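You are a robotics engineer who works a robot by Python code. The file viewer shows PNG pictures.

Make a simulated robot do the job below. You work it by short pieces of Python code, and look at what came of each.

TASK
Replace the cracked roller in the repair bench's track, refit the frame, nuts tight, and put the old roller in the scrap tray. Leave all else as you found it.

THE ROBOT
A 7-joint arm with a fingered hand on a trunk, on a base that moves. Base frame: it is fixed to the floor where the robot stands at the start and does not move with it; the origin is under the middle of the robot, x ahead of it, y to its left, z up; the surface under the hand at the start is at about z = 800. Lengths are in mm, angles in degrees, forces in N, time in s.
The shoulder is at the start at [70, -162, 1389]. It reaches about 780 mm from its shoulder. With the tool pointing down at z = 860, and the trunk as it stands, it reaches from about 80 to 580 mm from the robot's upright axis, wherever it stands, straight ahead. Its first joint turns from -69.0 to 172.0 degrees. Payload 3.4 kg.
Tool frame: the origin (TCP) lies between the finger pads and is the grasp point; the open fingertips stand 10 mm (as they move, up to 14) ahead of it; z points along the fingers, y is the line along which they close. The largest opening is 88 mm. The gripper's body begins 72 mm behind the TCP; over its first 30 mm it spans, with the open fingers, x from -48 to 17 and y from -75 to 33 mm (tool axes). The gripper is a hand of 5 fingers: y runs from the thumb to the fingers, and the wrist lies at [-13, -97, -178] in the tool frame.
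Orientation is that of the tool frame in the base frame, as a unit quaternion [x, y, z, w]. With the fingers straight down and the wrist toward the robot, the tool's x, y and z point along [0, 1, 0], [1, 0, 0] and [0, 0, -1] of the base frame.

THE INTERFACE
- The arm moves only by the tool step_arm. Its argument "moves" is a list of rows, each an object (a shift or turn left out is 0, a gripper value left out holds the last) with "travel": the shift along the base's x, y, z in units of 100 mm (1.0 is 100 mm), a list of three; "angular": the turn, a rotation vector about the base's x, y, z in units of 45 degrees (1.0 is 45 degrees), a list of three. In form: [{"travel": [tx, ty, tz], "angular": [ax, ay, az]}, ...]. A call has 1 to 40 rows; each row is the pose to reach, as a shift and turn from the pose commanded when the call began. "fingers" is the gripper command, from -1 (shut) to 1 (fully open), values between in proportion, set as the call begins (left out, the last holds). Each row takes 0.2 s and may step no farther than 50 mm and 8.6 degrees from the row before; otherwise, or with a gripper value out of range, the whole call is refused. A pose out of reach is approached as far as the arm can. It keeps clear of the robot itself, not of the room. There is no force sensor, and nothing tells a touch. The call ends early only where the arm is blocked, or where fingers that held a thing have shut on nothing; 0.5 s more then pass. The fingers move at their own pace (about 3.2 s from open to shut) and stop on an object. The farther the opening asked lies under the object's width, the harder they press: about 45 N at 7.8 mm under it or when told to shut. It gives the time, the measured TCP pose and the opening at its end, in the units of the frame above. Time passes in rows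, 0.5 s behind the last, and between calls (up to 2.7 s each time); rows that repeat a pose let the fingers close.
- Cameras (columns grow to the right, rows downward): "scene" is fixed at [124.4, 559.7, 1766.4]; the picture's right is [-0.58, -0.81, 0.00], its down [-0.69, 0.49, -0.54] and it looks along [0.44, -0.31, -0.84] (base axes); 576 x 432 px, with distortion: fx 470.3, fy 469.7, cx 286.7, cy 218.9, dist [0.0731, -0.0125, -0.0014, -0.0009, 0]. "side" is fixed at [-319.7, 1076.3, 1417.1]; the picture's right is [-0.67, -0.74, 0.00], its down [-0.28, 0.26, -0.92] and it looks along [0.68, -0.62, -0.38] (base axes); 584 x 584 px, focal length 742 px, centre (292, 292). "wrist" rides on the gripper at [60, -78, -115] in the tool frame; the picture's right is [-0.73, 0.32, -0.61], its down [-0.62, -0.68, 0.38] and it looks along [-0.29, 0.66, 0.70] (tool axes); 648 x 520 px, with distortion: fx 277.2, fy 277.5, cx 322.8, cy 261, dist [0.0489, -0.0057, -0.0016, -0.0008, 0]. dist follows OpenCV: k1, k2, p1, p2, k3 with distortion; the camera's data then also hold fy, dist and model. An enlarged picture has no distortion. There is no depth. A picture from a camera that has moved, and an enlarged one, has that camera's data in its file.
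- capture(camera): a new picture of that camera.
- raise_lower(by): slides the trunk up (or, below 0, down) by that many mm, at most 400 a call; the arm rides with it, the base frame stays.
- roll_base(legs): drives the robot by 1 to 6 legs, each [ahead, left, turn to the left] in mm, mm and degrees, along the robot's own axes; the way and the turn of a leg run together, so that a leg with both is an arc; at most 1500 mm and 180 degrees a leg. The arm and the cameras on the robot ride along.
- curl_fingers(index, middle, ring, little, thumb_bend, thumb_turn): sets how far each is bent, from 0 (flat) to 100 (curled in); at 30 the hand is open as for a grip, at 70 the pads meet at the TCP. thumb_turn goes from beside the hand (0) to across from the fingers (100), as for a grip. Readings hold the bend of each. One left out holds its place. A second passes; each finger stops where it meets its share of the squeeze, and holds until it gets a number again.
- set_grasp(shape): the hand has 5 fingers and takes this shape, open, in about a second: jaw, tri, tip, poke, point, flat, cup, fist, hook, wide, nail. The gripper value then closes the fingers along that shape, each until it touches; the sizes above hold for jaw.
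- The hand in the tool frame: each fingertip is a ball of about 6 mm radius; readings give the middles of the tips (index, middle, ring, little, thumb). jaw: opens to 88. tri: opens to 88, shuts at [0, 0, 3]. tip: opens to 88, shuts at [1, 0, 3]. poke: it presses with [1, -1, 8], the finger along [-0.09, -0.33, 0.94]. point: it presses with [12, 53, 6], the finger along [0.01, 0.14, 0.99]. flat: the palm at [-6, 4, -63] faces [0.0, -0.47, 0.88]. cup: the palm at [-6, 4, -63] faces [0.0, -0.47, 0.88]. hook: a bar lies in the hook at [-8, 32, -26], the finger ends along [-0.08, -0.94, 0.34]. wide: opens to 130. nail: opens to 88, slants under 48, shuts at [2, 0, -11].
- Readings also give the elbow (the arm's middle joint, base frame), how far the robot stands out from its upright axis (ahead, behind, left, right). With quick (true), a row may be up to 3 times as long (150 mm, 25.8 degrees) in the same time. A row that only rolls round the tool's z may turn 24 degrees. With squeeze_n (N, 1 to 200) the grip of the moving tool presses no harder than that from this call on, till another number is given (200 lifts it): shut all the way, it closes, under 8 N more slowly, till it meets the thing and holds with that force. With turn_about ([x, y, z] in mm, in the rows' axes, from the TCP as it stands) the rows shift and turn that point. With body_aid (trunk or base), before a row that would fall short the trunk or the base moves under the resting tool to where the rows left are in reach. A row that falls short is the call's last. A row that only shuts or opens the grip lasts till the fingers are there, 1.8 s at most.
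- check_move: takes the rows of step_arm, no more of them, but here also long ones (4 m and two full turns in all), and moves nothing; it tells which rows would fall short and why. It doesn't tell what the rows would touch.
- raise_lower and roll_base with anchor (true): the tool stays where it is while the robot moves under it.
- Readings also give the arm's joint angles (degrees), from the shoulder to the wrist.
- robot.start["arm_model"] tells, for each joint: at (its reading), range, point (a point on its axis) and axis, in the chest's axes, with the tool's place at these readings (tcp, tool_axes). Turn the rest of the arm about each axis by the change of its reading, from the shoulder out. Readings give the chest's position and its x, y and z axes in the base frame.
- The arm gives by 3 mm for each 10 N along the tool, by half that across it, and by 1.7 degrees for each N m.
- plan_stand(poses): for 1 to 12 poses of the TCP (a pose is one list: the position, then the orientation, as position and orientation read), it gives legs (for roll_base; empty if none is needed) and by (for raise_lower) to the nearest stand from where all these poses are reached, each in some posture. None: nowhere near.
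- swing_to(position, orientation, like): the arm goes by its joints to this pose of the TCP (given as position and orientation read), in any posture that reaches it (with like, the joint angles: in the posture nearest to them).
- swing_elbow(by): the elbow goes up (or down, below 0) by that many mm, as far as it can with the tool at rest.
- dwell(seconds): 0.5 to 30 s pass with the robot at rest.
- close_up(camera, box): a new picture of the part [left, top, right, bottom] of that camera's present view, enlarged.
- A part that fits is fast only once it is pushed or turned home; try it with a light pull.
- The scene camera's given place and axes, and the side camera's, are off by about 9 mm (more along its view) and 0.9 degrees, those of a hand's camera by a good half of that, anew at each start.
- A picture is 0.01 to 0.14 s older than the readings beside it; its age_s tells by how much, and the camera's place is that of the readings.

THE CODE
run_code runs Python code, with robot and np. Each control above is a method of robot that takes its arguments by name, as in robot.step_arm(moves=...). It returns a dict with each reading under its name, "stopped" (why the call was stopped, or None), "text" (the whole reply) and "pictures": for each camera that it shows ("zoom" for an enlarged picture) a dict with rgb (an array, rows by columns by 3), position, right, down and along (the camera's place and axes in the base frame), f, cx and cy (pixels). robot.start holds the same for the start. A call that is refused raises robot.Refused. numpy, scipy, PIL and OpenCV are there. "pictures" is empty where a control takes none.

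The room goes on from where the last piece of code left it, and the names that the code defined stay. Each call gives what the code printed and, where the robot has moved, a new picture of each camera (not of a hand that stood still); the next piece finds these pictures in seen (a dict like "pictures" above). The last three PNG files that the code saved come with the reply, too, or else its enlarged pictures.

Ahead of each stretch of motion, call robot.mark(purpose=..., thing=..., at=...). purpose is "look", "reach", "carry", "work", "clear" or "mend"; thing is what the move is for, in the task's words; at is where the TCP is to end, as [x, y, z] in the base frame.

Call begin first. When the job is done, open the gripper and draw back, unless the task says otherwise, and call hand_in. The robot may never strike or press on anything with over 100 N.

Request:
begin()

```text
The code runs in /workdir/runs/start0.
t: 0.0
position: [480.0, -327.8, 962.1]
orientation: [0.707, 0.707, 0.0, 0.0]
finger_gap: 87.6
shape: jaw
bend: [30.0, 30.0, 30.0, 30.0, 30.0, 97.0]
fingertips: [[4.9, 48.7, 2.9], [-9.1, 50.1, 3.2], [-22.7, 50.3, -0.1], [-36.3, 48.0, -16.2], [0.3, -49.8, 0.9]]
joint angles: [24.8, 61.7, -52.1, 92.8, 35.7, -38.3, 42.3]
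elbow: [156.5, -423.2, 1242.1]
trunk travel left (down, up): [-875.0, 65.0]
robot x, y, heading: [-0.8, 0.9, -0.0]
stands out: [542.0, 261.0, 261.0, 497.0]
chest position: [-0.1, -4.5, 1389.4]
chest axes: [[1.0, 0.0, -0.0003], [0.0, 1.0, 0.0022], [0.0003, -0.0022, 1.0]]
at 0 s; pictures: scene, wrist, side
```

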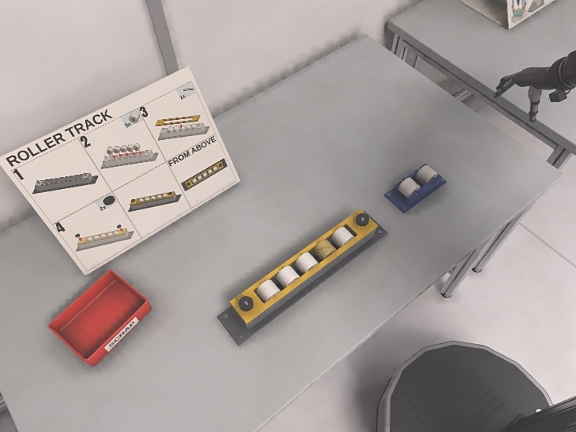

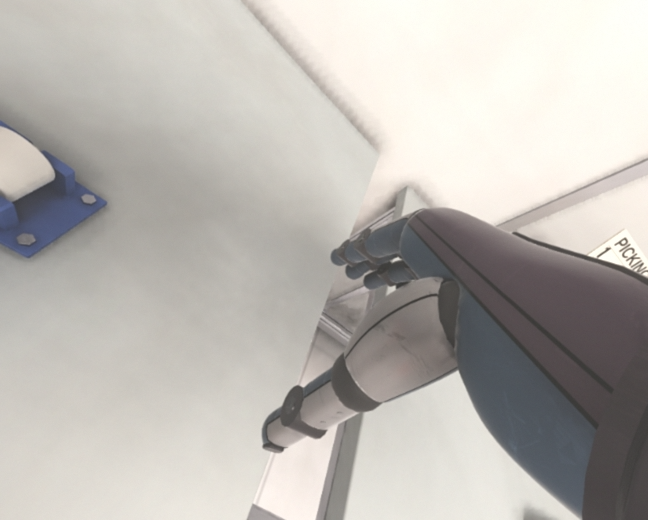

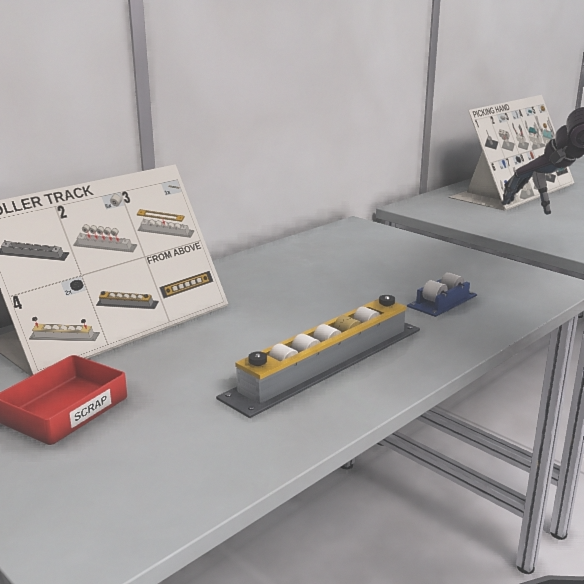

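```python
from PIL import Image
def save(r,name):
    p=r['pictures']; k=list(p.keys())[0]
    Image.fromarray(np.asarray(p[k]['rgb']).astype(np.uint8)).save(name); return p[k]
a=save(robot.close_up(camera='scene',box=[0,60,250,280]),'a.png')
b=save(robot.close_up(camera='scene',box=[205,195,400,355]),'b.png')
c=save(robot.close_up(camera='side',box=[205,260,435,430]),'c.png')
print({k:(v if k!='rgb' else v.shape) for k,v in a.items()})
print(robot.start.keys())
print(robot.start['arm_model'])
```

```text
{'position': array([ 124.4,  559.7, 1766.4]), 'right': array([-0.5801, -0.8146,  0.    ]), 'down': array([-0.6881,  0.49  , -0.5352]), 'along': array([ 0.436 , -0.3105, -0.8447]), 'f': 936.2, 'cx': 568.4, 'cy': 313.5, 'age_s': 0.118, 'rgb': (435, 576, 3)}
dict_keys(['stopped', 'text', 't', 'position', 'orientation', 'finger_gap', 'shape', 'bend', 'fingertips', 'joint angles', 'elbow', 'trunk travel left (down, up)', 'robot x, y, heading', 'stands out', 'chest position', 'chest axes', 'pictures', 'arm_model'])
{'at': [24.77, 61.66, -52.07, 92.82, 35.67, -38.34, 42.27], 'range': [[-66.0, 170.0], [-23.0, 147.0], [-147.0, 147.0], [2.0, 144.0], [-164.0, 164.0], [-81.0, 81.0], [-172.0, 172.0]], 'point': [[69.5, -92.1, 0.2], [69.5, -158.6, 0.4], [88.0, -240.3, -39.4], [155.2, -420.2, -142.8], [232.1, -410.0, -184.9], [381.0, -336.0, -247.4], [414.1, -336.2, -291.3]], 'axis': [[0.0, -1.0, 0.0022], [-0.9078, -0.0009, -0.4193], [0.199, -0.8811, -0.429], [0.4892, -0.29, 0.8226], [0.8384, 0.4164, -0.3517], [0.5377, -0.7381, 0.4076], [0.6018, -0.0027, -0.7986]], 'slides': [False, False, False, False, False, False, False], 'tcp': [477.8, -324.1, -425.2], 'tool_axes': [[-0.0006, 1.0, -0.0038], [1.0, 0.0006, 0.0], [0.0, -0.0038, -1.0]]}
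at 0 s; pictures: a.png, b.png, c.png
```

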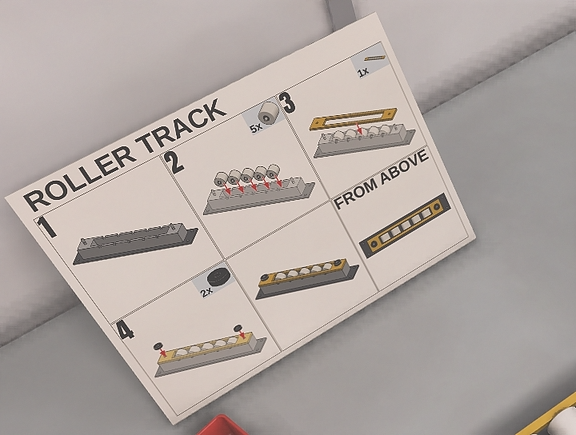

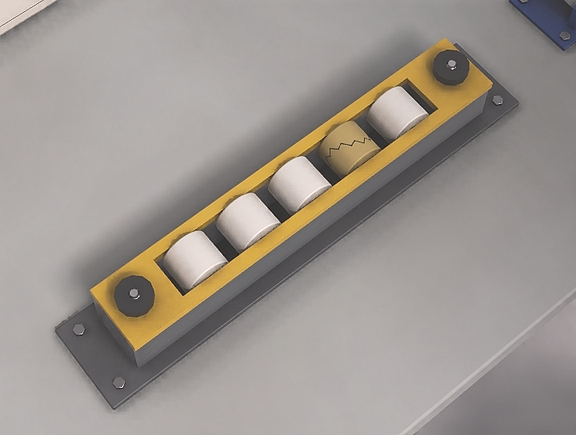

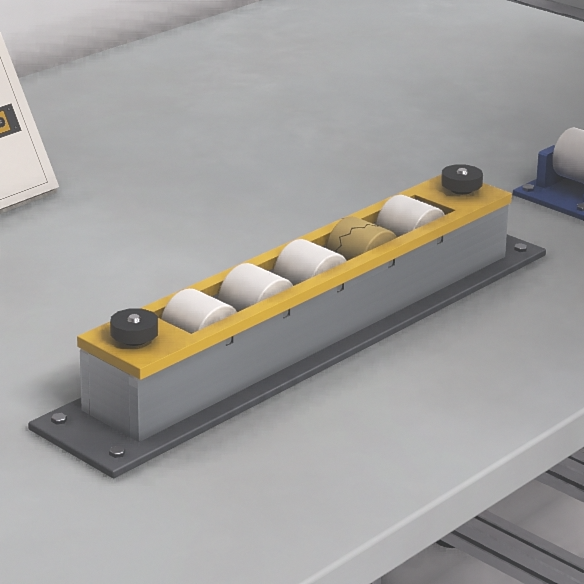

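```python
a=save(robot.close_up(camera='scene',box=[375,150,460,220]),'a.png')
b=save(robot.close_up(camera='side',box=[400,250,490,330]),'b.png')
c=save(robot.close_up(camera='side',box=[0,170,230,370]),'c.png')
```

```text
at 0 s; pictures: a.png, b.png, c.png
```

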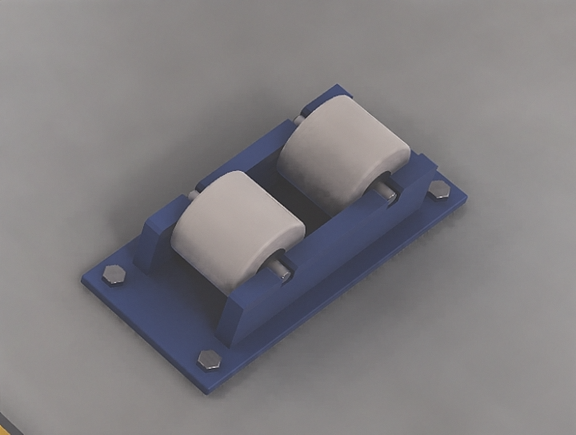

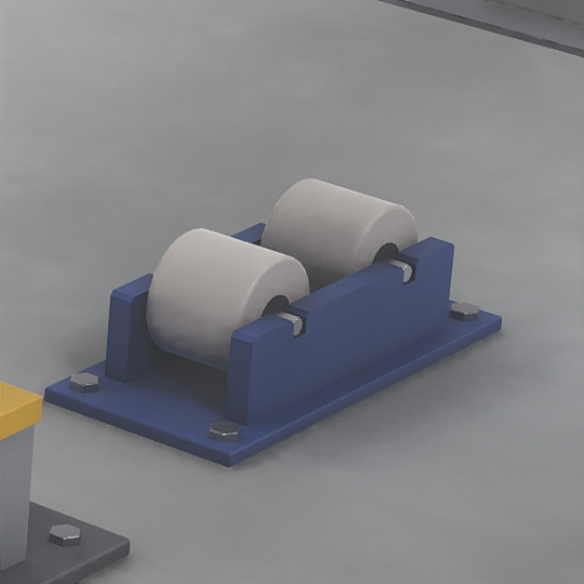

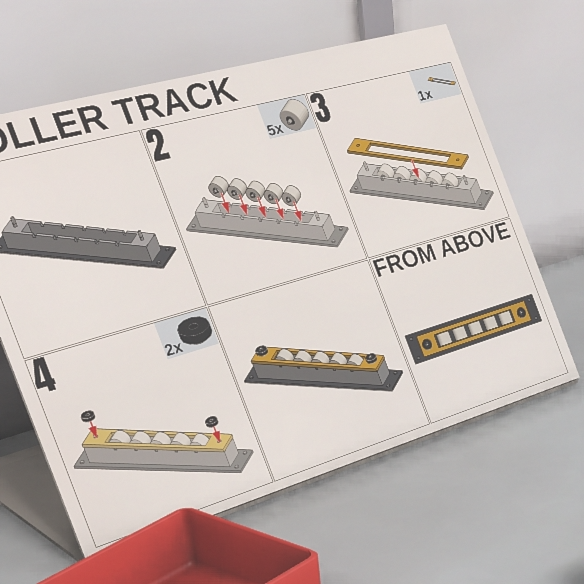

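```python
a1=save(robot.close_up(camera='side',box=[210,330,305,425]),'a.png')
b1=save(robot.close_up(camera='side',box=[335,265,430,360]),'b.png')
c1=save(robot.close_up(camera='scene',box=[90,90,220,190]),'c.png')
```

```text
at 0 s; pictures: a.png, b.png, c.png
```

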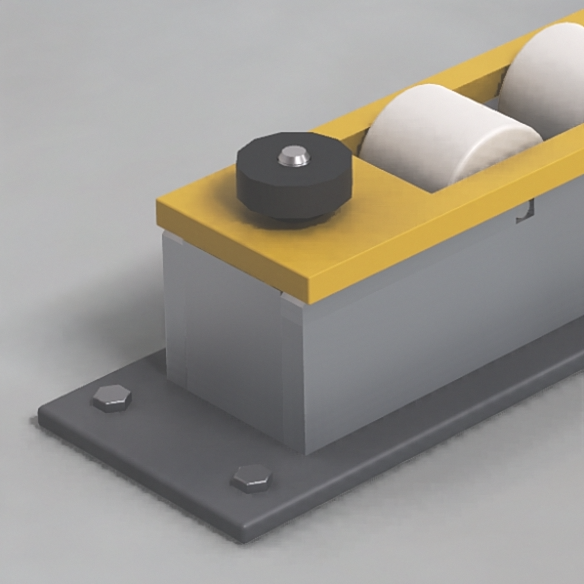

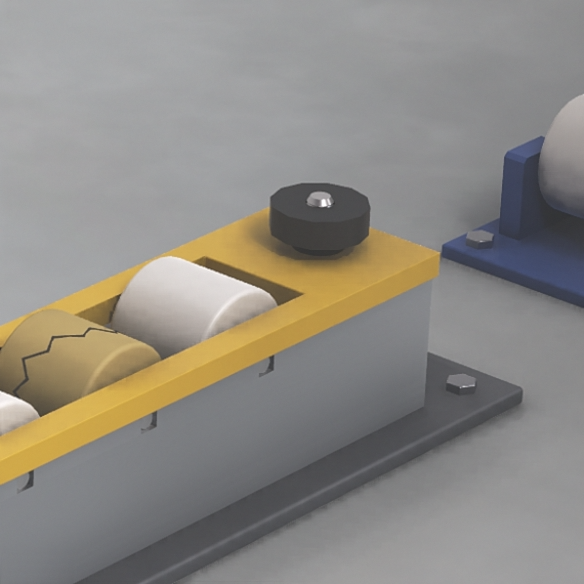

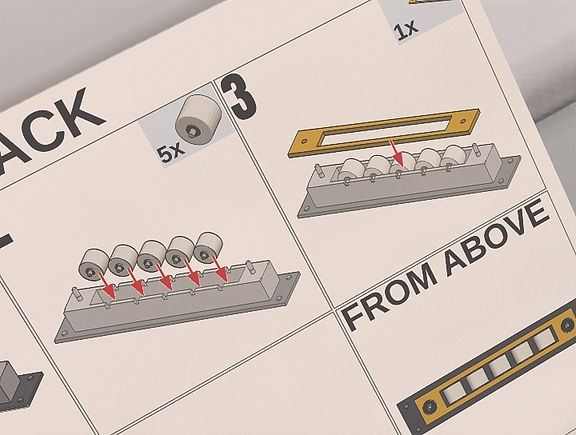

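```python
sideA,sideB=a1,b1
sideS=b; sceneS=a
sceneA=save(robot.close_up(camera='scene',box=[205,275,301,347]),'a.png')
sceneB=save(robot.close_up(camera='scene',box=[302,198,398,270]),'b.png')
for p in (sideA,sideB,sceneA,sceneB,sideS,sceneS): print({k:(v if k!='rgb' else v.shape) for k,v in p.items()})
print({k:(v if k!='rgb' else v.shape) for k,v in robot.start['pictures']['wrist'].items()})
```

```text
{'position': array([-319.7, 1076.3, 1417.1]), 'right': array([-0.672 , -0.7405,  0.    ]), 'down': array([-0.2821,  0.256 , -0.9246]), 'along': array([ 0.6847, -0.6214, -0.3809]), 'f': 4559.8, 'cx': 504.1, 'cy': -233.6, 'age_s': 0.139, 'rgb': (584, 584, 3)}
{'position': array([-319.7, 1076.3, 1417.1]), 'right': array([-0.672 , -0.7405,  0.    ]), 'down': array([-0.2821,  0.256 , -0.9246]), 'along': array([ 0.6847, -0.6214, -0.3809]), 'f': 4559.8, 'cx': -264.3, 'cy': 166.0, 'age_s': 0.139, 'rgb': (584, 584, 3)}
{'position': array([ 124.4,  559.7, 1766.4]), 'right': array([-0.5801, -0.8146,  0.    ]), 'down': array([-0.6881,  0.49  , -0.5352]), 'along': array([ 0.436 , -0.3105, -0.8447]), 'f': 2831.7, 'cx': 489.9, 'cy': -335.5, 'age_s': 0.118, 'rgb': (435, 576, 3)}
{'position': array([ 124.4,  559.7, 1766.4]), 'right': array([-0.5801, -0.8146,  0.    ]), 'down': array([-0.6881,  0.49  , -0.5352]), 'along': array([ 0.436 , -0.3105, -0.8447]), 'f': 2834.1, 'cx': -92.3, 'cy': 126.5, 'age_s': 0.118, 'rgb': (435, 576, 3)}
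{'position': array([-319.7, 1076.3, 1417.1]), 'right': array([-0.672 , -0.7405,  0.    ]), 'down': array([-0.2821,  0.256 , -0.9246]), 'along': array([ 0.6847, -0.6214, -0.3809]), 'f': 4813.1, 'cx': -700.8, 'cy': 305.0, 'age_s': 0.139, 'rgb': (584, 584, 3)}
{'position': array([ 124.4,  559.7, 1766.4]), 'right': array([-0.5801, -0.8146,  0.    ]), 'down': array([-0.6881,  0.49  , -0.5352]), 'along': array([ 0.436 , -0.3105, -0.8447]), 'f': 2928.8, 'cx': -521.0, 'cy': 427.7, 'age_s': 0.118, 'rgb': (435, 576, 3)}
{'position': array([ 401.4, -270.6, 1077.6]), 'right': array([ 0.3223, -0.7266,  0.6068]), 'down': array([-0.6822, -0.6227, -0.3834]), 'along': array([ 0.6564, -0.2903, -0.6963]), 'f': 277.2, 'cx': 322.8, 'cy': 261.0, 'fy': 277.5, 'dist': array([ 0.0489, -0.0057, -0.0016, -0.0008,  0.    ]), 'model': 'radial', 'age_s': 0.121, 'rgb': (520, 648, 3)}
at 0 s; pictures: a.png, b.png
```

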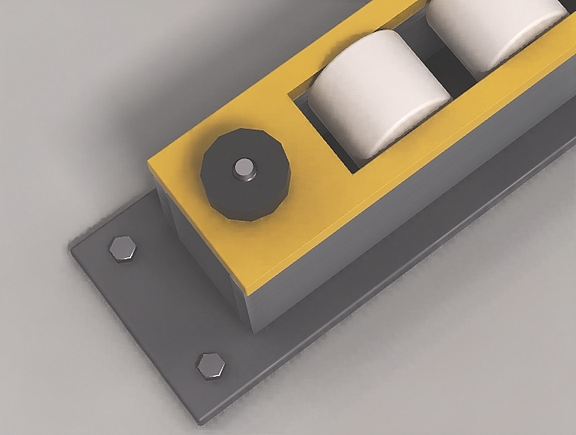

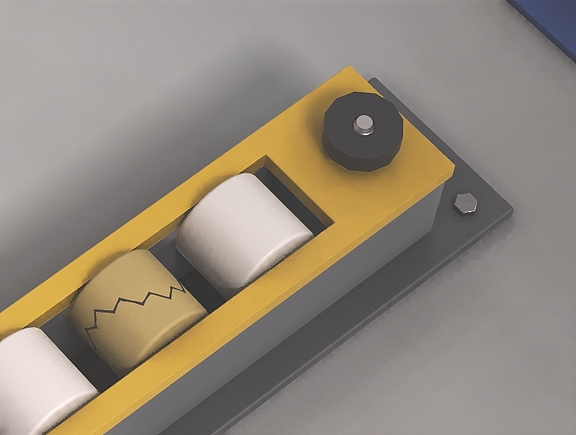

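```python
import cv2
from scipy.spatial.transform import Rotation as Rot
np.set_printoptions(precision=1,suppress=True,linewidth=160)
def Rcam(p):
    M=np.array([p['right'],p['down'],p['along']],float).T
    u,s,vt=np.linalg.svd(M); return u@vt
def ray(p,uv):
    if 'dist' in p:
        K=np.array([[p['f'],0,p['cx']],[0,p.get('fy',p['f']),p['cy']],[0,0,1]])
        xy=cv2.undistortPoints(np.array([[uv]],float),K,np.array(p['dist'],float))[0,0]
    else: xy=[(uv[0]-p['cx'])/p['f'],(uv[1]-p['cy'])/p['f']]
    d=Rcam(p)@np.array([xy[0],xy[1],1]); return np.array(p['position'],float),d/np.linalg.norm(d)
def tri(*obs):
    A=np.zeros((3,3));B=np.zeros(3);rs=[ray(p,uv) for p,uv in obs]
    for o,d in rs:
        M=np.eye(3)-np.outer(d,d);A+=M;B+=M@o
    X=np.linalg.solve(A,B)
    return X,[np.linalg.norm(np.cross(X-o,d)) for o,d in rs]
def onz(p,uv,z):
    o,d=ray(p,uv); return o+d*(z-o[2])/d[2]
def proj(p,X):
    X=np.atleast_2d(np.array(X,float)); c=(X-p['position'])@Rcam(p)
    if 'dist' in p:
        K=np.array([[p['f'],0,p['cx']],[0,p.get('fy',p['f']),p['cy']],[0,0,1]])
        return cv2.projectPoints(c,np.zeros(3),np.zeros(3),K,np.array(p['dist'],float))[0][:,0]
    return np.c_[p['cx']+p['f']*c[:,0]/c[:,2],p['cy']+p['f']*c[:,1]/c[:,2]]
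F={
'studA':[(sceneA,(244.5,166.5)),(sideA,(293.5,151))],
'studB':[(sceneB,(364.5,122.5)),(sideB,(320,196))],
'fA_far':[(sceneA,(148,161)),(sideA,(156,198))],
'fA_near':[(sceneA,(246,288)),(sideA,(309,277))],
'fB_near':[(sceneB,(455,167)),(sideB,(440,252))],
'wB_far':[(sceneB,(266,155)),(sideB,(205,256))],
'wB_near':[(sceneB,(334,223)),(sideB,(304,293))],
'boltA_far':[(sceneA,(122,247)),(sideA,(112,394))],
'boltA_near':[(sceneA,(210,365)),(sideA,(252,474))],
'boltB_near':[(sceneB,(465.5,202)),(sideB,(461,380))],
'baseA_near':[(sceneA,(199,421)),(sideA,(243,529))],
'baseA_far':[(sceneA,(70,248)),(sideA,(37,408))],
'baseB_near':[(sceneB,(514,209)),(sideB,(523,390))],
'S_b1':[(sceneS,(113.5,274)),(sideS,(85,379))],
'S_b2':[(sceneS,(208.5,358)),(sideS,(224,428))],
'S_b3':[(sceneS,(439,188)),(sideS,(464,308))],
'S_ax1':[(sceneS,(286,275)),(sideS,(298,325))],
'S_ax2':[(sceneS,(392,197)),(sideS,(407,273))],
}
P={}
for k,v in F.items():
    P[k],e=tri(*v); print(k,P[k],np.array(e))
```

```text
studA [469.8 421.8 889.2] [7.2 7.2]
studB [483.7 105.8 893.6] [5.5 5.5]
fA_far [496.6 444.9 873.3] [7.5 7.5]
fA_near [440.3 441.8 872.6] [7.2 7.2]
fB_near [455.8  82.9 877.9] [5.3 5.3]
wB_far [500.6 136.3 877.5] [5.7 5.7]
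wB_near [463.7 134.4 877.2] [5.5 5.5]
boltA_far [494.9 462.4 823.9] [7.4 7.4]
boltA_near [441.6 459.9 823.3] [7.4 7.4]
boltB_near [459.8  63.5 828.5] [5.4 5.4]
baseA_near [429.  473.  818.8] [7.5 7.5]
baseA_far [506.7 477.3 820.4] [7.7 7.7]
baseB_near [447.9  48.2 824.5] [5.4 5.4]
S_b1 [525.4 -25.  829.7] [4.9 4.9]
S_b2 [474.9 -28.9 828.6] [4.7 4.7]
S_b3 [ 480.8 -159.2  830.1] [4.3 4.3]
S_ax1 [477.1 -64.9 851.7] [4.4 4.4]
S_ax2 [ 480.1 -124.4  851.8] [4.3 4.3]
at 0 s; pictures: none, as the robot has not moved
```

```python
S0=robot.start
def TR(r): return np.array(r['position'],float),Rot.from_quat(r['orientation']).as_matrix()
def tips(r):
    p,R=TR(r); return p+np.array(r['fingertips'])@R.T
sceneH0=save(robot.close_up(camera='scene',box=[478,58,574,130]),'a.png')
sideH0=save(robot.close_up(camera='side',box=[485,135,580,230]),'b.png')
wristH0=save(robot.close_up(camera='wrist',box=[200,230,490,463]),'c.png')
for p in (sceneH0,sideH0,wristH0): print(proj(p,tips(S0)))
```

```text
[[ 88.1 257. ]
 [109.2 241. ]
 [135.1 220.3]
 [178.4 178.7]
 [297.1 398.7]]
[[121.4 476.5]
 [139.8 469.1]
 [161.5 453. ]
 [193.2 404. ]
 [379.7 528.4]]
[[300.   40. ]
 [334.5  67.4]
 [373.8  91.1]
 [444.9 105.6]
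 [167.2 396.6]]
at 0 s; pictures: a.png, b.png, c.png
```

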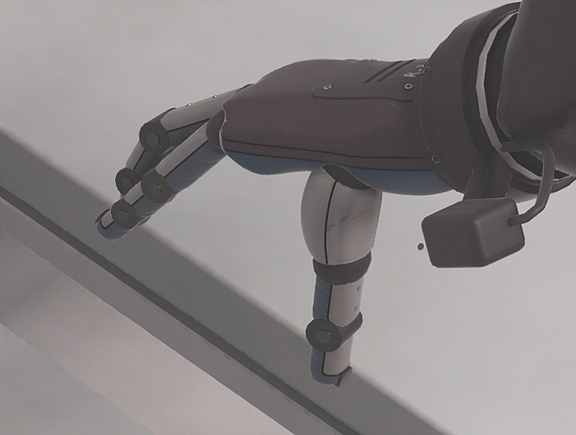

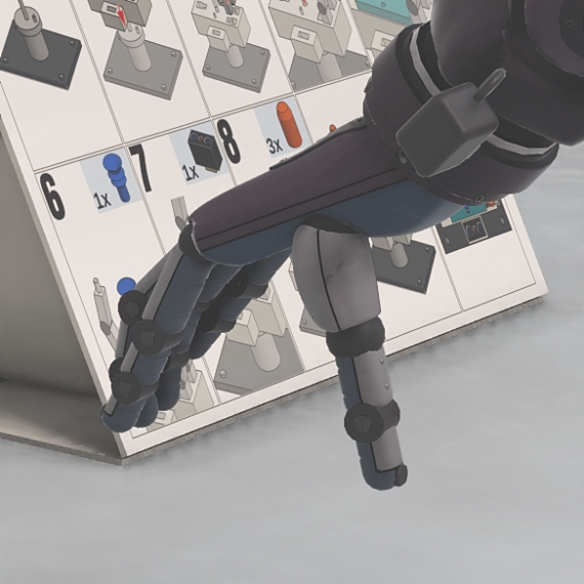

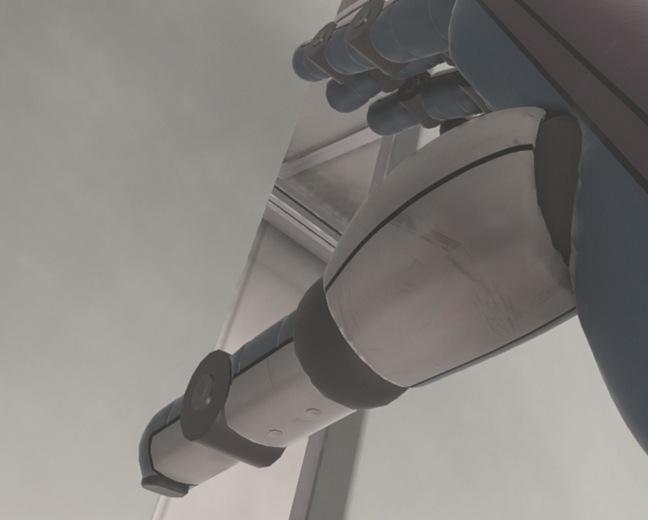

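```python
wristS0=save(robot.close_up(camera='wrist',box=[0,110,190,262]),'a.png')
sceneT=save(robot.close_up(camera='scene',box=[35,262,175,372]),'b.png')
sideT=save(robot.close_up(camera='side',box=[0,330,135,465]),'c.png')
print(proj(sceneH0,robot.start['pictures']['wrist']['position']))
```

```text
[[400.7 279.7]]
at 0 s; pictures: a.png, b.png, c.png
```

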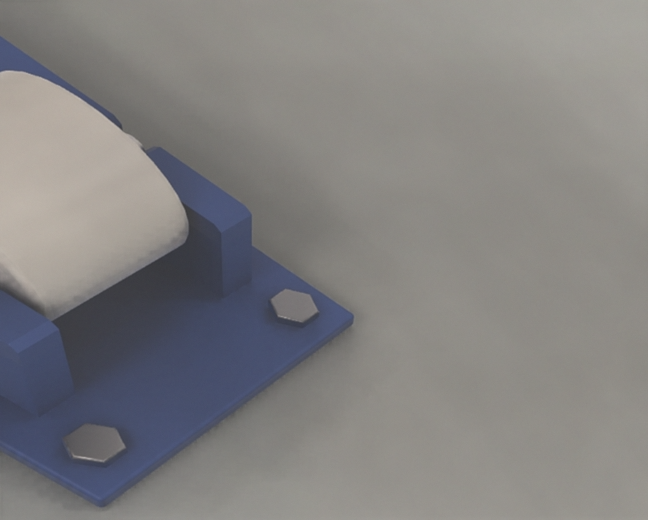

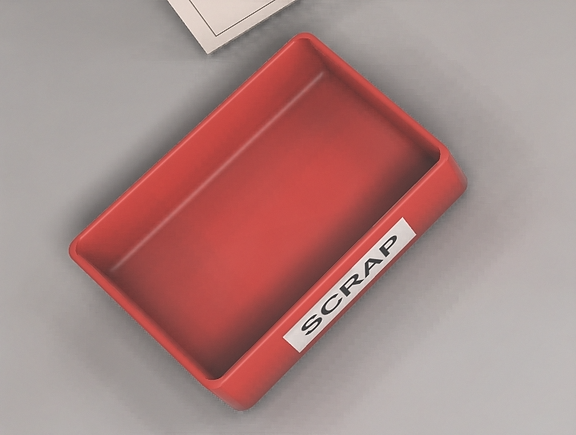

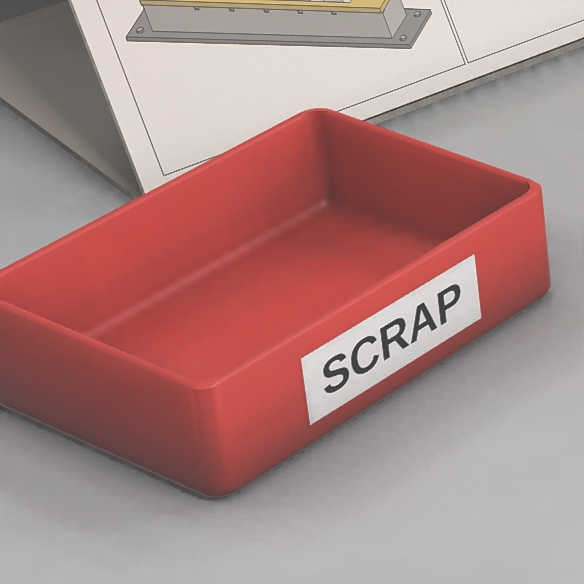

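```python
from scipy.optimize import least_squares
def camname(p):
    q=np.array(p['position'])
    if np.linalg.norm(q-[124.4,559.7,1766.4])<1: return 0
    if np.linalg.norm(q-[-319.7,1076.3,1417.1])<1: return 1
    return 2
CAL=np.zeros((3,6))
def cor(p,cal=None):
    cal=CAL if cal is None else cal
    c=cal[camname(p)]; R=Rcam(p); R2=R@Rot.from_rotvec(np.radians(c[3:])).as_matrix()
    q={k:v for k,v in p.items()}; q['position']=np.array(p['position'])+R@c[:3]
    q['right'],q['down'],q['along']=R2.T; return q
def Tri(*obs): return tri(*[(cor(p),uv) for p,uv in obs])
def Onz(p,uv,z): return onz(cor(p),uv,z)
def Proj(p,X): return proj(cor(p),X)
F['S_b3'].append((wristS0,(94.5,441.5)))
F['lab1']=[(sceneT,(283,337)),(sideT,(301,359))]
F['lab2']=[(sceneT,(403,218)),(sideT,(474.5,254))]
F['lab3']=[(sceneT,(416,234)),(sideT,(482,318))]
F['lab4']=[(sceneT,(299,352)),(sideT,(310,425))]
t0=tips(S0)
# known points: (pic, uv, X, sigma mm)
KN=[(sceneH0,(111,224),t0[0],1.5),(sceneH0,(327,368),t0[4],1.5),
    (sideH0,(119,416),t0[0],1.5),(sideH0,(141,413),t0[1],1.5),(sideH0,(381,472),t0[4],1.5),
    (wristH0,(310,63),t0[0],1),(wristH0,(344,95),t0[1],1),(wristH0,(385,118),t0[2],1),(wristH0,(168,452),t0[4],2)]
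LEVEL=[['studA','studB'],['fA_far','fA_near','fB_near','wB_far','wB_near'],['boltA_far','boltA_near','boltB_near'],['baseA_near','baseA_far','baseB_near'],['S_b1','S_b2','S_b3'],['lab1','lab2'],['lab3','lab4']]
def BA(verbose=True):
    global CAL,P
    names=list(F.keys())
    x0=np.r_[CAL.ravel(),np.array([Tri(*F[k])[0] for k in names]).ravel()]
    def pre(p,uv):
        o,d=ray(p,uv);R=Rcam(p);return camname(p),o,R,R.T@d
    ob=[(i,)+pre(p,uv) for i,k in enumerate(names) for p,uv in F[k]]
    kn=[(X,s)+pre(p,uv) for p,uv,X,s in KN]
    def res(x,split=False):
        cal=x[:18].reshape(3,6);X=x[18:].reshape(-1,3);dR=[Rot.from_rotvec(np.radians(c[3:])).as_matrix() for c in cal]
        def e(Xp,c,o,R,d):
            v=dR[c].T@(R.T@(Xp-o)-cal[c,:3]); return np.cross(v,d)
        r1=np.array([e(X[i],c,o,R,d)/(0.3 if c<2 else 0.5) for i,c,o,R,d in ob])
        r2=np.array([e(Xp,c,o,R,d)/s for Xp,s,c,o,R,d in kn])
        r3=[]
        for L in LEVEL:
            z=np.array([X[names.index(k),2] for k in L]); r3+=list((z-z.mean())/0.3)
        r4=(cal/np.array([[5,5,8,.55,.55,.55],[5,5,8,.55,.55,.55],[3,3,4,.35,.35,.35]])).ravel()
        if split: return r1,r2,r3,r4
        return np.r_[r1.ravel(),r2.ravel(),r3,r4]
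    s=least_squares(res,x0,loss='soft_l1',f_scale=2)
    CAL=s.x[:18].reshape(3,6);P=dict(zip(names,s.x[18:].reshape(-1,3)))
    cov=np.linalg.inv(s.jac.T@s.jac);sd=np.sqrt(np.diag(cov))[18:].reshape(-1,3)
    r1,r2,r3,r4=res(s.x,True)
    if verbose:
        print(np.array2string(CAL,precision=2))
        for i,k in enumerate(names): print(k,P[k],'sd',sd[i],'res',np.array([np.linalg.norm(r) for r,o in zip(r1,ob) if o[0]==i]))
        print('known',np.linalg.norm(r2,axis=1))
BA()
print(Proj(sceneH0,cor(robot.start['pictures']['wrist'])['position']),Proj(sceneH0,robot.start['pictures']['wrist']['position']))
```

```text
[[-5.52  0.52  2.9  -0.23 -0.25  0.6 ]
 [ 2.25  1.56  4.17 -0.62 -0.02  0.07]
 [-1.9  -6.58  2.19  0.17 -0.25 -0.41]]
studA [473.9 425.5 874.7] sd [3.  2.8 1.4] res [0.2 0.2]
studB [487.7 106.  874.7] sd [2.  2.  1.4] res [0.3 0.3]
fA_far [501.1 448.6 858.8] sd [3.1 2.9 1.5] res [0.6 0.6]
fA_near [443.8 446.1 858.8] sd [3.  2.8 1.5] res [0.1 0.2]
fB_near [459.3  83.4 858.9] sd [1.9 1.9 1.4] res [0.2 0.3]
wB_far [504.8 136.9 858.8] sd [2.1 2.  1.4] res [0.2 0.3]
wB_near [467.3 135.5 858.9] sd [2.  2.  1.4] res [0.1 0.1]
boltA_far [499.3 466.7 809.4] sd [3.3 2.9 1.6] res [0.5 0.5]
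boltA_near [445.2 464.7 809.4] sd [3.2 2.9 1.6] res [0.4 0.4]
boltB_near [462.9  64.6 809.3] sd [1.9 1.9 1.6] res [0.1 0.2]
baseA_near [432.3 478.1 805.4] sd [3.2 2.9 1.6] res [0.2 0.3]
baseA_far [511.5 481.5 805.5] sd [3.4 3.  1.6] res [0.3 0.5]
baseB_near [450.8  49.4 805.4] sd [1.9 1.8 1.6] res [0.3 0.4]
S_b1 [529.8 -26.4 808.2] sd [1.8 1.7 1.5] res [0.4 0.5]
S_b2 [478.2 -29.1 808.1] sd [1.7 1.7 1.5] res [0.5 0.5]
S_b3 [ 484.  -161.1  808.1] sd [1.4 1.6 1.5] res [0.5 0.4 0.3]
S_ax1 [480.6 -66.  830.7] sd [1.6 1.7 1.5] res [0.5 0.5]
S_ax2 [ 483.5 -126.3  830.2] sd [1.5 1.7 1.5] res [0.1 0.1]
lab1 [574.2 695.1 836.9] sd [4.2 3.8 1.7] res [0.4 0.5]
lab2 [595.5 618.2 837. ] sd [4.  3.5 1.7] res [0.6 0.8]
lab3 [596.4 618.  810.7] sd [4.  3.5 1.8] res [0.5 0.5]
lab4 [574.6 695.2 810.7] sd [4.2 3.8 1.8] res [0.3 0.3]
known [1.1 0.2 0.9 0.4 0.3 0.5 0.8 0.6 1.1]
[[409.8 243.2]] [[432.5 245.8]]
at 0 s; pictures: none, as the robot has not moved
```

```python
sc=robot.start['pictures']['scene']; sd=robot.start['pictures']['side']
for uv in [(255,428),(330,362),(420,290),(562,172)]: print('edge',Onz(sc,uv,800))
for uv in [(303,33),(447,150),(214,388),(68,248)]: print('tray',Onz(sceneT,uv,845))
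print(Tri((sceneT,(303,34)),(sideT,(318,109))),Tri((sceneT,(214,387)),(sideT,(201,387))))
for uv in [(85,275),(240,182)]: print('card',Onz(sc,uv,803))
r=robot.check_move(moves=[{'travel':[0,1.5,-0.9],'angular':[0,0,0]}]+[{'travel':[0,1.5,-0.9],'angular':[0,0,k*15/45]} for k in range(1,12)])
print(r)
```

```text
edge [283.7 535.6 800. ]
edge [295.7 345.9 800. ]
edge [302.6  88.6 800. ]
edge [ 329.5 -421.1  800. ]
tray [719.4 614.7 845. ]
tray [611.7 582.2 845. ]
tray [566.7 731.9 845. ]
tray [677.7 763.7 845. ]
(array([718.1, 614.7, 845.7]), [np.float64(0.2801181868059399), np.float64(0.2801181868060199)]) (array([567.5, 732. , 844.9]), [np.float64(0.40359086358926033), np.float64(0.4035908635891591)])
card [767.6 666.2 803. ]
card [782.4 248.5 803. ]
{'stopped': None, 'text': 'would fall short: row 9, 10, 11, 12 (row 9: the arm is stretched; short by 1.0 mm and 11.0 degrees; the last pose is in reach with the trunk moved by -150.0 mm; with body_aid the robot looks for a place from which the rows are in reach)\nfingertips at the last pose, as now bent (base frame): [[429.0, -169.0, 871.0], [432.0, -156.0, 870.0], [436.0, -142.0, 873.0], [441.0, -130.0, 889.0], [526.0, -190.0, 872.0]]', 'would fall short': 'row 9, 10, 11, 12 (row 9: the arm is stretched; short by 1.0 mm and 11.0 degrees; the last pose is in reach with the trunk moved by -150.0 mm; with body_aid the robot looks for a place from which the rows are in reach)', 'fingertips at the last pose, as now bent (base frame)': [[429.0, -169.0, 871.0], [432.0, -156.0, 870.0], [436.0, -142.0, 873.0], [441.0, -130.0, 889.0], [526.0, -190.0, 872.0]], 'pictures': {}}
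at 0 s; pictures: scene, wrist, side
```

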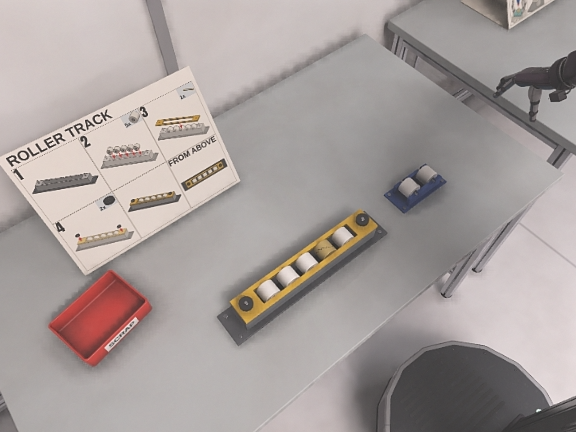

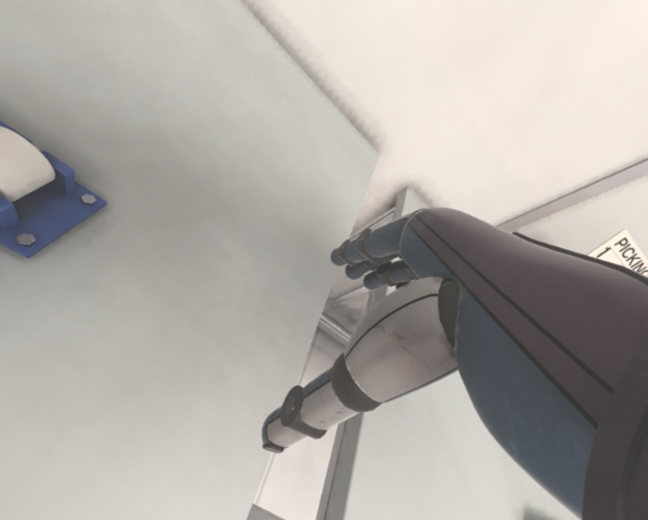

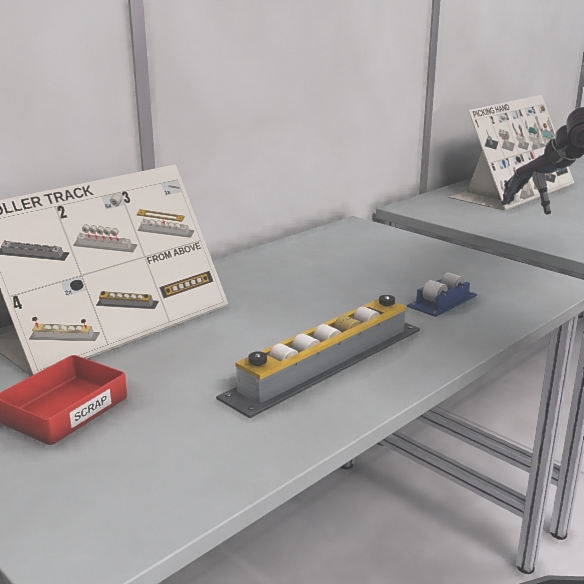

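```python
AM=robot.start['arm_model']
q0=np.array(AM['at']);PT=np.array(AM['point']);AX=np.array(AM['axis']);AX/=np.linalg.norm(AX,axis=1)[:,None];RG=np.array(AM['range'])
TCP0=np.array(AM['tcp']);TA0=np.array(AM['tool_axes']).T
def rod(a,t):
    K=np.array([[0,-a[2],a[1]],[a[2],0,-a[0]],[-a[1],a[0],0]]);return np.eye(3)+np.sin(t)*K+(1-np.cos(t))*K@K
def FK(q):
    R=np.eye(3);t=np.zeros(3);ps=[];ax=[]
    for i in range(7):
        ps.append(R@PT[i]+t);ax.append(R@AX[i])
        Ri=rod(AX[i],np.radians(q[i]-q0[i]));t=t+R@(PT[i]-Ri@PT[i]);R=R@Ri
    return R@TCP0+t,R@TA0,np.array(ps),np.array(ax)
RD=np.array([[0,1,0],[1,0,0],[0,0,-1.]])
def Ryaw(y,tilt=0): return Rot.from_euler('z',y,degrees=True).as_matrix()@Rot.from_euler('y',-tilt,degrees=True).as_matrix()@RD
def IK(p,R,q,it=40):
    q=q.copy();mid=RG.mean(1);half=(RG[:,1]-RG[:,0])/2
    for k in range(it):
        x,Rx,ps,ax=FK(q)
        e=np.r_[(p-x)/200,Rot.from_matrix(R@Rx.T).as_rotvec()]
        J=np.r_[np.cross(ax,x-ps).T/200,ax.T]
        Ji=J.T@np.linalg.inv(J@J.T+1e-3*np.eye(6))
        g=-((q-mid)/half)**5*0.15*(k<it-8)
        dq=Ji@e+(np.eye(7)-Ji@J)@g
        dq*=min(1,0.3/np.abs(dq).max())
        q=np.clip(q+np.degrees(dq),RG[:,0],RG[:,1])
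    x,Rx,ps,ax=FK(q)
    return q,np.linalg.norm(p-x)<1 and Rot.from_matrix(R@Rx.T).magnitude()<0.01,ps
def yawrange(pc):
    q,ok,ps=IK(pc,Ryaw(30),q0,80)
    if not ok: return None
    out=[]
    for s in (-1,1):
        y=30;qq=q
        while abs(y)<330:
            q2,ok,ps=IK(pc,Ryaw(y+s*10),qq,16)
            if not ok: break
            qq=q2;y+=s*10
        out.append(y)
    return out
for by in (400,480,560):
  for dz in (0,-80,-160):
    c=np.array([0,by,1389+dz])
    print(by,dz,yawrange(np.array([474,425,869])-c),yawrange(np.array([488,106,869])-c),yawrange(np.array([505,-65,842])-c),[IK(np.array([635,660,835])-c,Ryaw(30,t),q0,100)[1] for t in (0,15,30)])
```

```text
400 0 [-60, 110] [-120, 70] None [np.False_, np.False_, np.False_]
400 -80 [0, 130] [-50, 90] None [np.False_, np.False_, np.False_]
400 -160 [10, 140] [-40, 100] [-80, 40] [np.False_, np.False_, np.False_]
480 0 [-70, 110] [-110, 40] None [np.False_, np.False_, np.False_]
480 -80 [-10, 140] [-60, 70] None [np.False_, np.False_, np.False_]
480 -160 [0, 140] [-50, 80] None [np.False_, np.False_, True]
560 0 [-90, 110] None None [np.False_, np.False_, np.False_]
560 -80 [-20, 130] [-80, 40] None [np.False_, np.False_, np.False_]
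560 -160 [-10, 130] [-70, 50] None [True, True, True]
at 0 s; pictures: none, as the robot has not moved
```

```python
import re,time
def chk_range(pt,y0=0,cur=None,ycur=0):
    cur=np.array(S0['position']) if cur is None else cur
    d=list((np.array(pt)-cur)/100);out=[]
    for s in (-1,1):
        rows=[{'travel':d,'angular':[0,0,(y0-ycur+s*k*10)/45]} for k in range(0,30)]
        r=robot.check_move(moves=rows);w=r.get('would fall short','')
        m=re.search(r'\(row (\d+): ([^;]*)',w or '')
        out.append((y0+s*(int(m.group(1))-2)*10,m.group(2)) if m else (y0+s*290,'ok'))
    return out
t=time.time()
for pt in [(474,25),(488,-294),(480,-160),(420,-160),(350,-160),(420,0),(400,-320),(300,-400),(380,-60),(300,-250)]:
    print(pt,chk_range([pt[0],pt[1],869]),yawrange(np.array([pt[0],pt[1],869-1389.])))
print(time.time()-t)
```

```text
(474, 25) [(-70, "the arm would meet the robot's body"), (110, 'the arm is stretched')] [-60, 110]
(488, -294) [(-120, 'joint 6 at its end (1 is at the shoulder)'), (70, 'the arm is stretched')] [-120, 70]
(480, -160) [(-120, 'joint 3, 6 at its end (1 is at the shoulder)'), (110, 'the arm is stretched')] [-100, 100]
(420, -160) [(-100, 'joint 6, 7 at its end (1 is at the shoulder)'), (290, 'ok')] [-90, 150]
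(350, -160) [(-70, "the arm would meet the robot's body"), (290, 'ok')] [-90, 320]
(420, 0) [(-120, 'joint 3, 6, 7 at its end (1 is at the shoulder)'), (150, 'joint 6 at its end (1 is at the shoulder)')] [-60, 150]
(400, -320) [(-140, 'joint 6, 7 at its end (1 is at the shoulder)'), (160, 'joint 6, 7 at its end (1 is at the shoulder)')] [-160, 120]
(300, -400) [(-260, 'joint 6, 7 at its end (1 is at the shoulder)'), (290, 'ok')] [-200, 280]
(380, -60) [(-50, "the arm would meet the robot's body"), (290, 'ok')] [-70, 190]
(300, -250) [(-90, "the arm would meet the robot's body"), (290, 'ok')] [-100, 290]
20.153392553329468
at 0 s; pictures: scene, wrist, side
```

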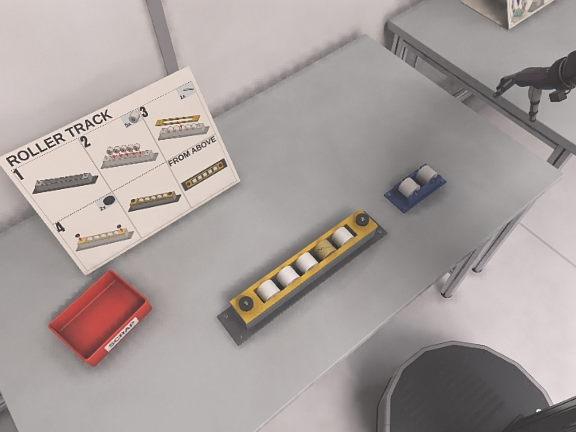

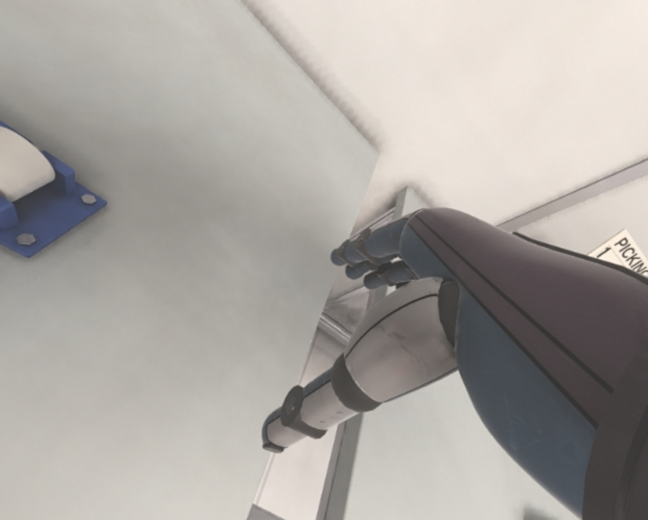

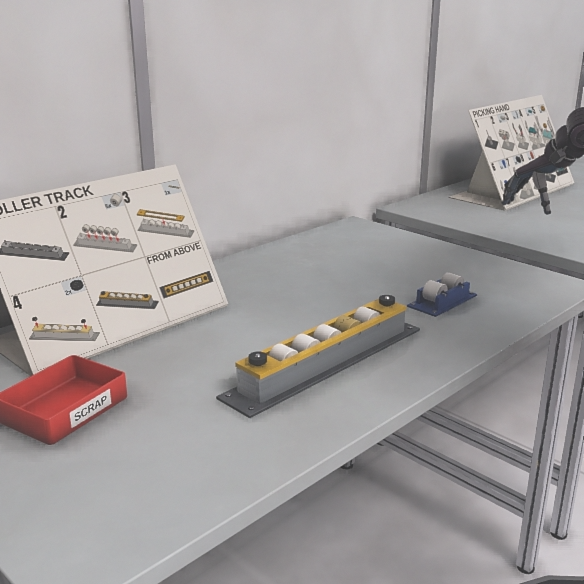

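```python
def virt(pt,st):
    R=Rot.from_euler('z',-st[2],degrees=True).as_matrix();return R@(np.array(pt,float)-[st[0],st[1],0])
st=(25,385,30)
for n,pt in [('A',(474,425,870)),('B',(488,106,870)),('An',(369,421,813)),('Bn',(383,101,813)),('Fn',(376,261,823)),('S',(505,-65,845))]:
    v=virt(pt,st);print(n,v,[(a+st[2],b) for a,b in chk_range(v,y0=-27)])
for dz in (0,-60,-120,-160):
    v=virt((632,640,830),st)-[0,0,1389+dz]
    print(dz,[IK(v,Ryaw(35-st[2],t),q0,100)[1] for t in (0,15,30,45)])
```

```text
A [ 408.8 -189.9  870. ] [(-67, 'joint 6, 7 at its end (1 is at the shoulder)'), (293, 'ok')]
B [ 261.5 -473.1  870. ] [(-197, 'joint 3, 6 at its end (1 is at the shoulder)'), (293, 'ok')]
An [ 315.9 -140.8  813. ] [(-47, "the arm would meet the robot's body"), (293, 'ok')]
Bn [ 168. -425.  813.] [(-237, 'joint 3, 6 at its end (1 is at the shoulder)'), (293, 'ok')]
Fn [ 242.  -282.9  823. ] [(-77, "the arm would meet the robot's body"), (293, 'ok')]
S [ 190.7 -629.7  845. ] [(-107, 'the arm is stretched'), (3, 'the arm is stretched')]
0 [np.False_, np.False_, np.False_, np.False_]
-60 [np.False_, True, True, np.False_]
-120 [True, True, True, True]
-160 [True, True, True, True]
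at 0 s; pictures: scene, wrist, side
```

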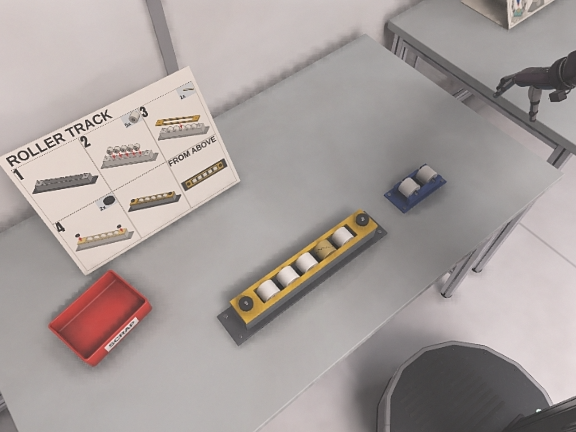

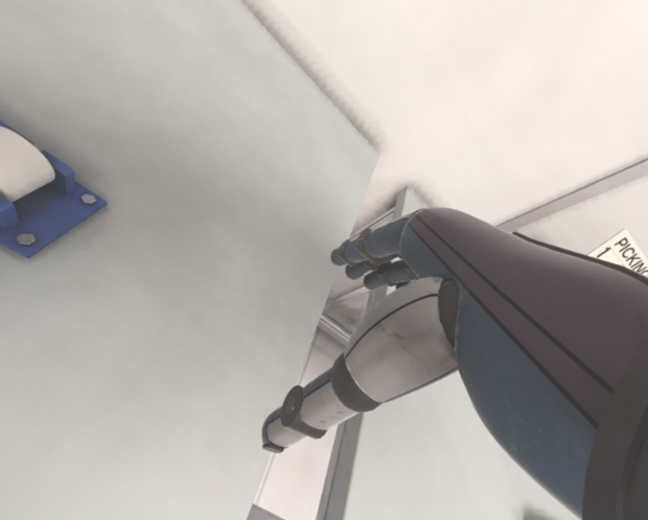

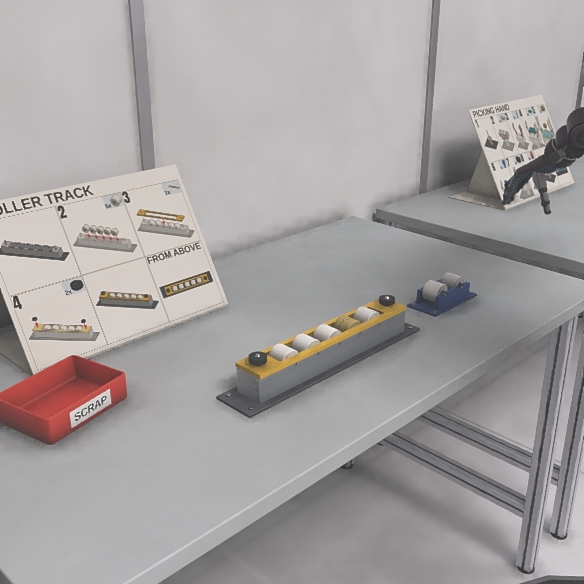

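```python
th=np.radians(30);V=np.array([[np.sin(th),-(1-np.cos(th))],[1-np.cos(th),np.sin(th)]])/th
al=np.linalg.solve(V,[25,380]);print(al)
robot.mark(purpose='reach',thing='left nut of the frame',at=[474,425,872])
r=robot.roll_base(legs=[[float(al[0]),float(al[1]),30]])
print(r['text']);LAST=r
```

```text
[123.9 364.7]
t: 2.9
position: [605.0, 332.3, 962.5]
orientation: [0.501, 0.865, 0.0, -0.001]
finger_gap: 87.6
shape: jaw
bend: [30.0, 30.0, 30.0, 30.0, 30.0, 97.0]
fingertips: [[4.9, 48.7, 2.9], [-9.1, 50.1, 3.2], [-22.7, 50.3, -0.1], [-36.3, 48.0, -16.2], [0.3, -49.8, 0.9]]
joint angles: [24.8, 61.7, -52.1, 92.9, 35.8, -38.3, 42.2]
elbow: [374.9, 86.4, 1245.0]
trunk travel left (down, up): [-875.0, 65.0]
robot x, y, heading: [29.3, 379.3, 29.7]
stands out: [543.0, 261.0, 261.0, 496.0]
chest position: [29.9, 377.1, 1389.7]
chest axes: [[0.8677, 0.4971, -0.0006], [-0.4971, 0.8677, 0.0015], [0.0013, -0.001, 1.0]]
at 3 s; pictures: scene, wrist, side
```

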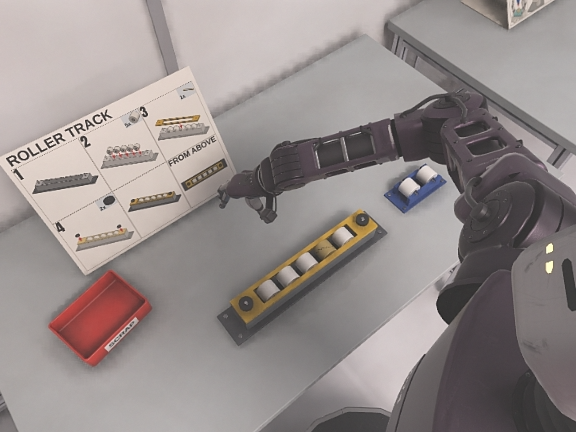

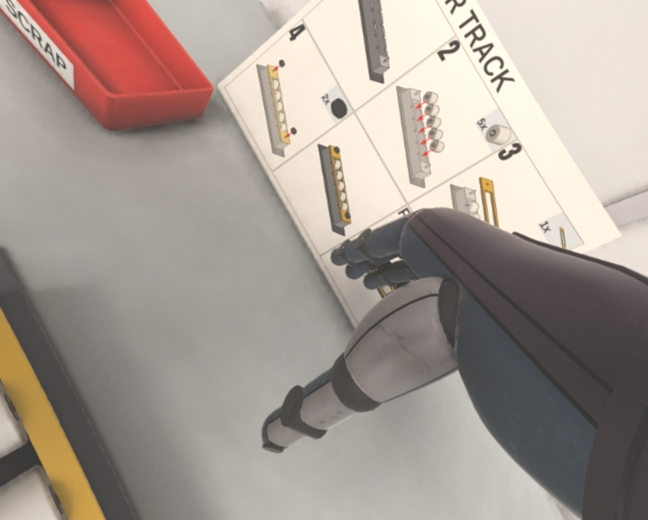

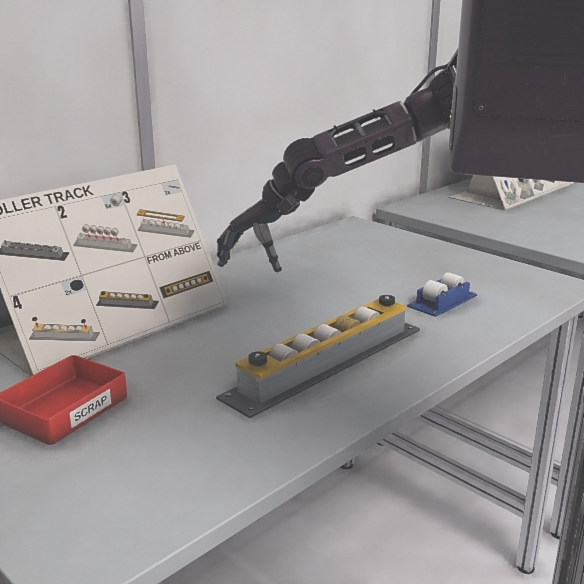

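```python
def zoom(cam,X,half,name=None):
    p=robot.capture(camera=cam)['pictures'][cam] if cam=='wrist' else robot.start['pictures'][cam]
    u,v=Proj(p,X)[0];H,W=p['rgb'].shape[:2];hv=half*H/W
    u=np.clip(u,half,W-half);v=np.clip(v,hv,H-hv)
    r=robot.close_up(camera=cam,box=[int(round(u-half)),int(round(v-hv)),int(round(u+half)),int(round(v+hv))])
    z=list(r['pictures'].values())[0]
    if name: Image.fromarray(np.asarray(z['rgb']).astype(np.uint8)).save(name)
    return z
def show(p,name,balls=(),pts=(),lines=(),s=1.5,gamma=1.0):
    im=np.asarray(p['rgb']).astype(np.uint8)
    if gamma!=1: im=(255*(im/255.)**gamma).astype(np.uint8)
    im=cv2.resize(im,None,fx=s,fy=s,interpolation=cv2.INTER_CUBIC);q=cor(p)
    def px(X): return ((Proj(p,X)+0.5)*s-0.5)
    for X in balls:
        u=px(X)[0];rr=6*p['f']/((X-q['position'])@q['along'])*s
        cv2.circle(im,tuple(int(a*16) for a in u),int(rr*16),(0,255,0),1,cv2.LINE_AA,4)
    for X in pts:
        u=px(X)[0];cv2.drawMarker(im,tuple(int(round(a)) for a in u),(255,0,0),cv2.MARKER_CROSS,9,1)
    for L in lines:
        cv2.polylines(im,[(px(L)*16).astype(np.int32)],False,(0,255,255),1,cv2.LINE_AA,4)
    Image.fromarray(im).save(name)
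S1=LAST;t1=tips(S1)
sceneH1=zoom('scene',S1['position'],48);sideH1=zoom('side',np.array(S1['position'])+[0,0,20],48)
wristT1=zoom('wrist',P['lab2'],80)
show(sceneH1,'a.png',t1,s=1,gamma=.7);show(sideH1,'b.png',t1,s=1,gamma=.7);show(wristT1,'c.png',pts=[P['lab2'],P['lab3']],s=1)
print(Proj(sceneH1,t1),Proj(sideH1,t1),Proj(wristT1,[P['lab2'],P['lab3']]))
```

```text
[[156.7 186.8]
 [172.6 155. ]
 [189.6 119.7]
 [208.9  65.2]
 [422.1 272.5]] [[128.1 355.5]
 [142.8 339.4]
 [160.  312.7]
 [183.5 245.7]
 [463.1 381.5]] [[286.8 259.6]
 [291.1 358.4]]
at 3 s; pictures: a.png, b.png, c.png
```

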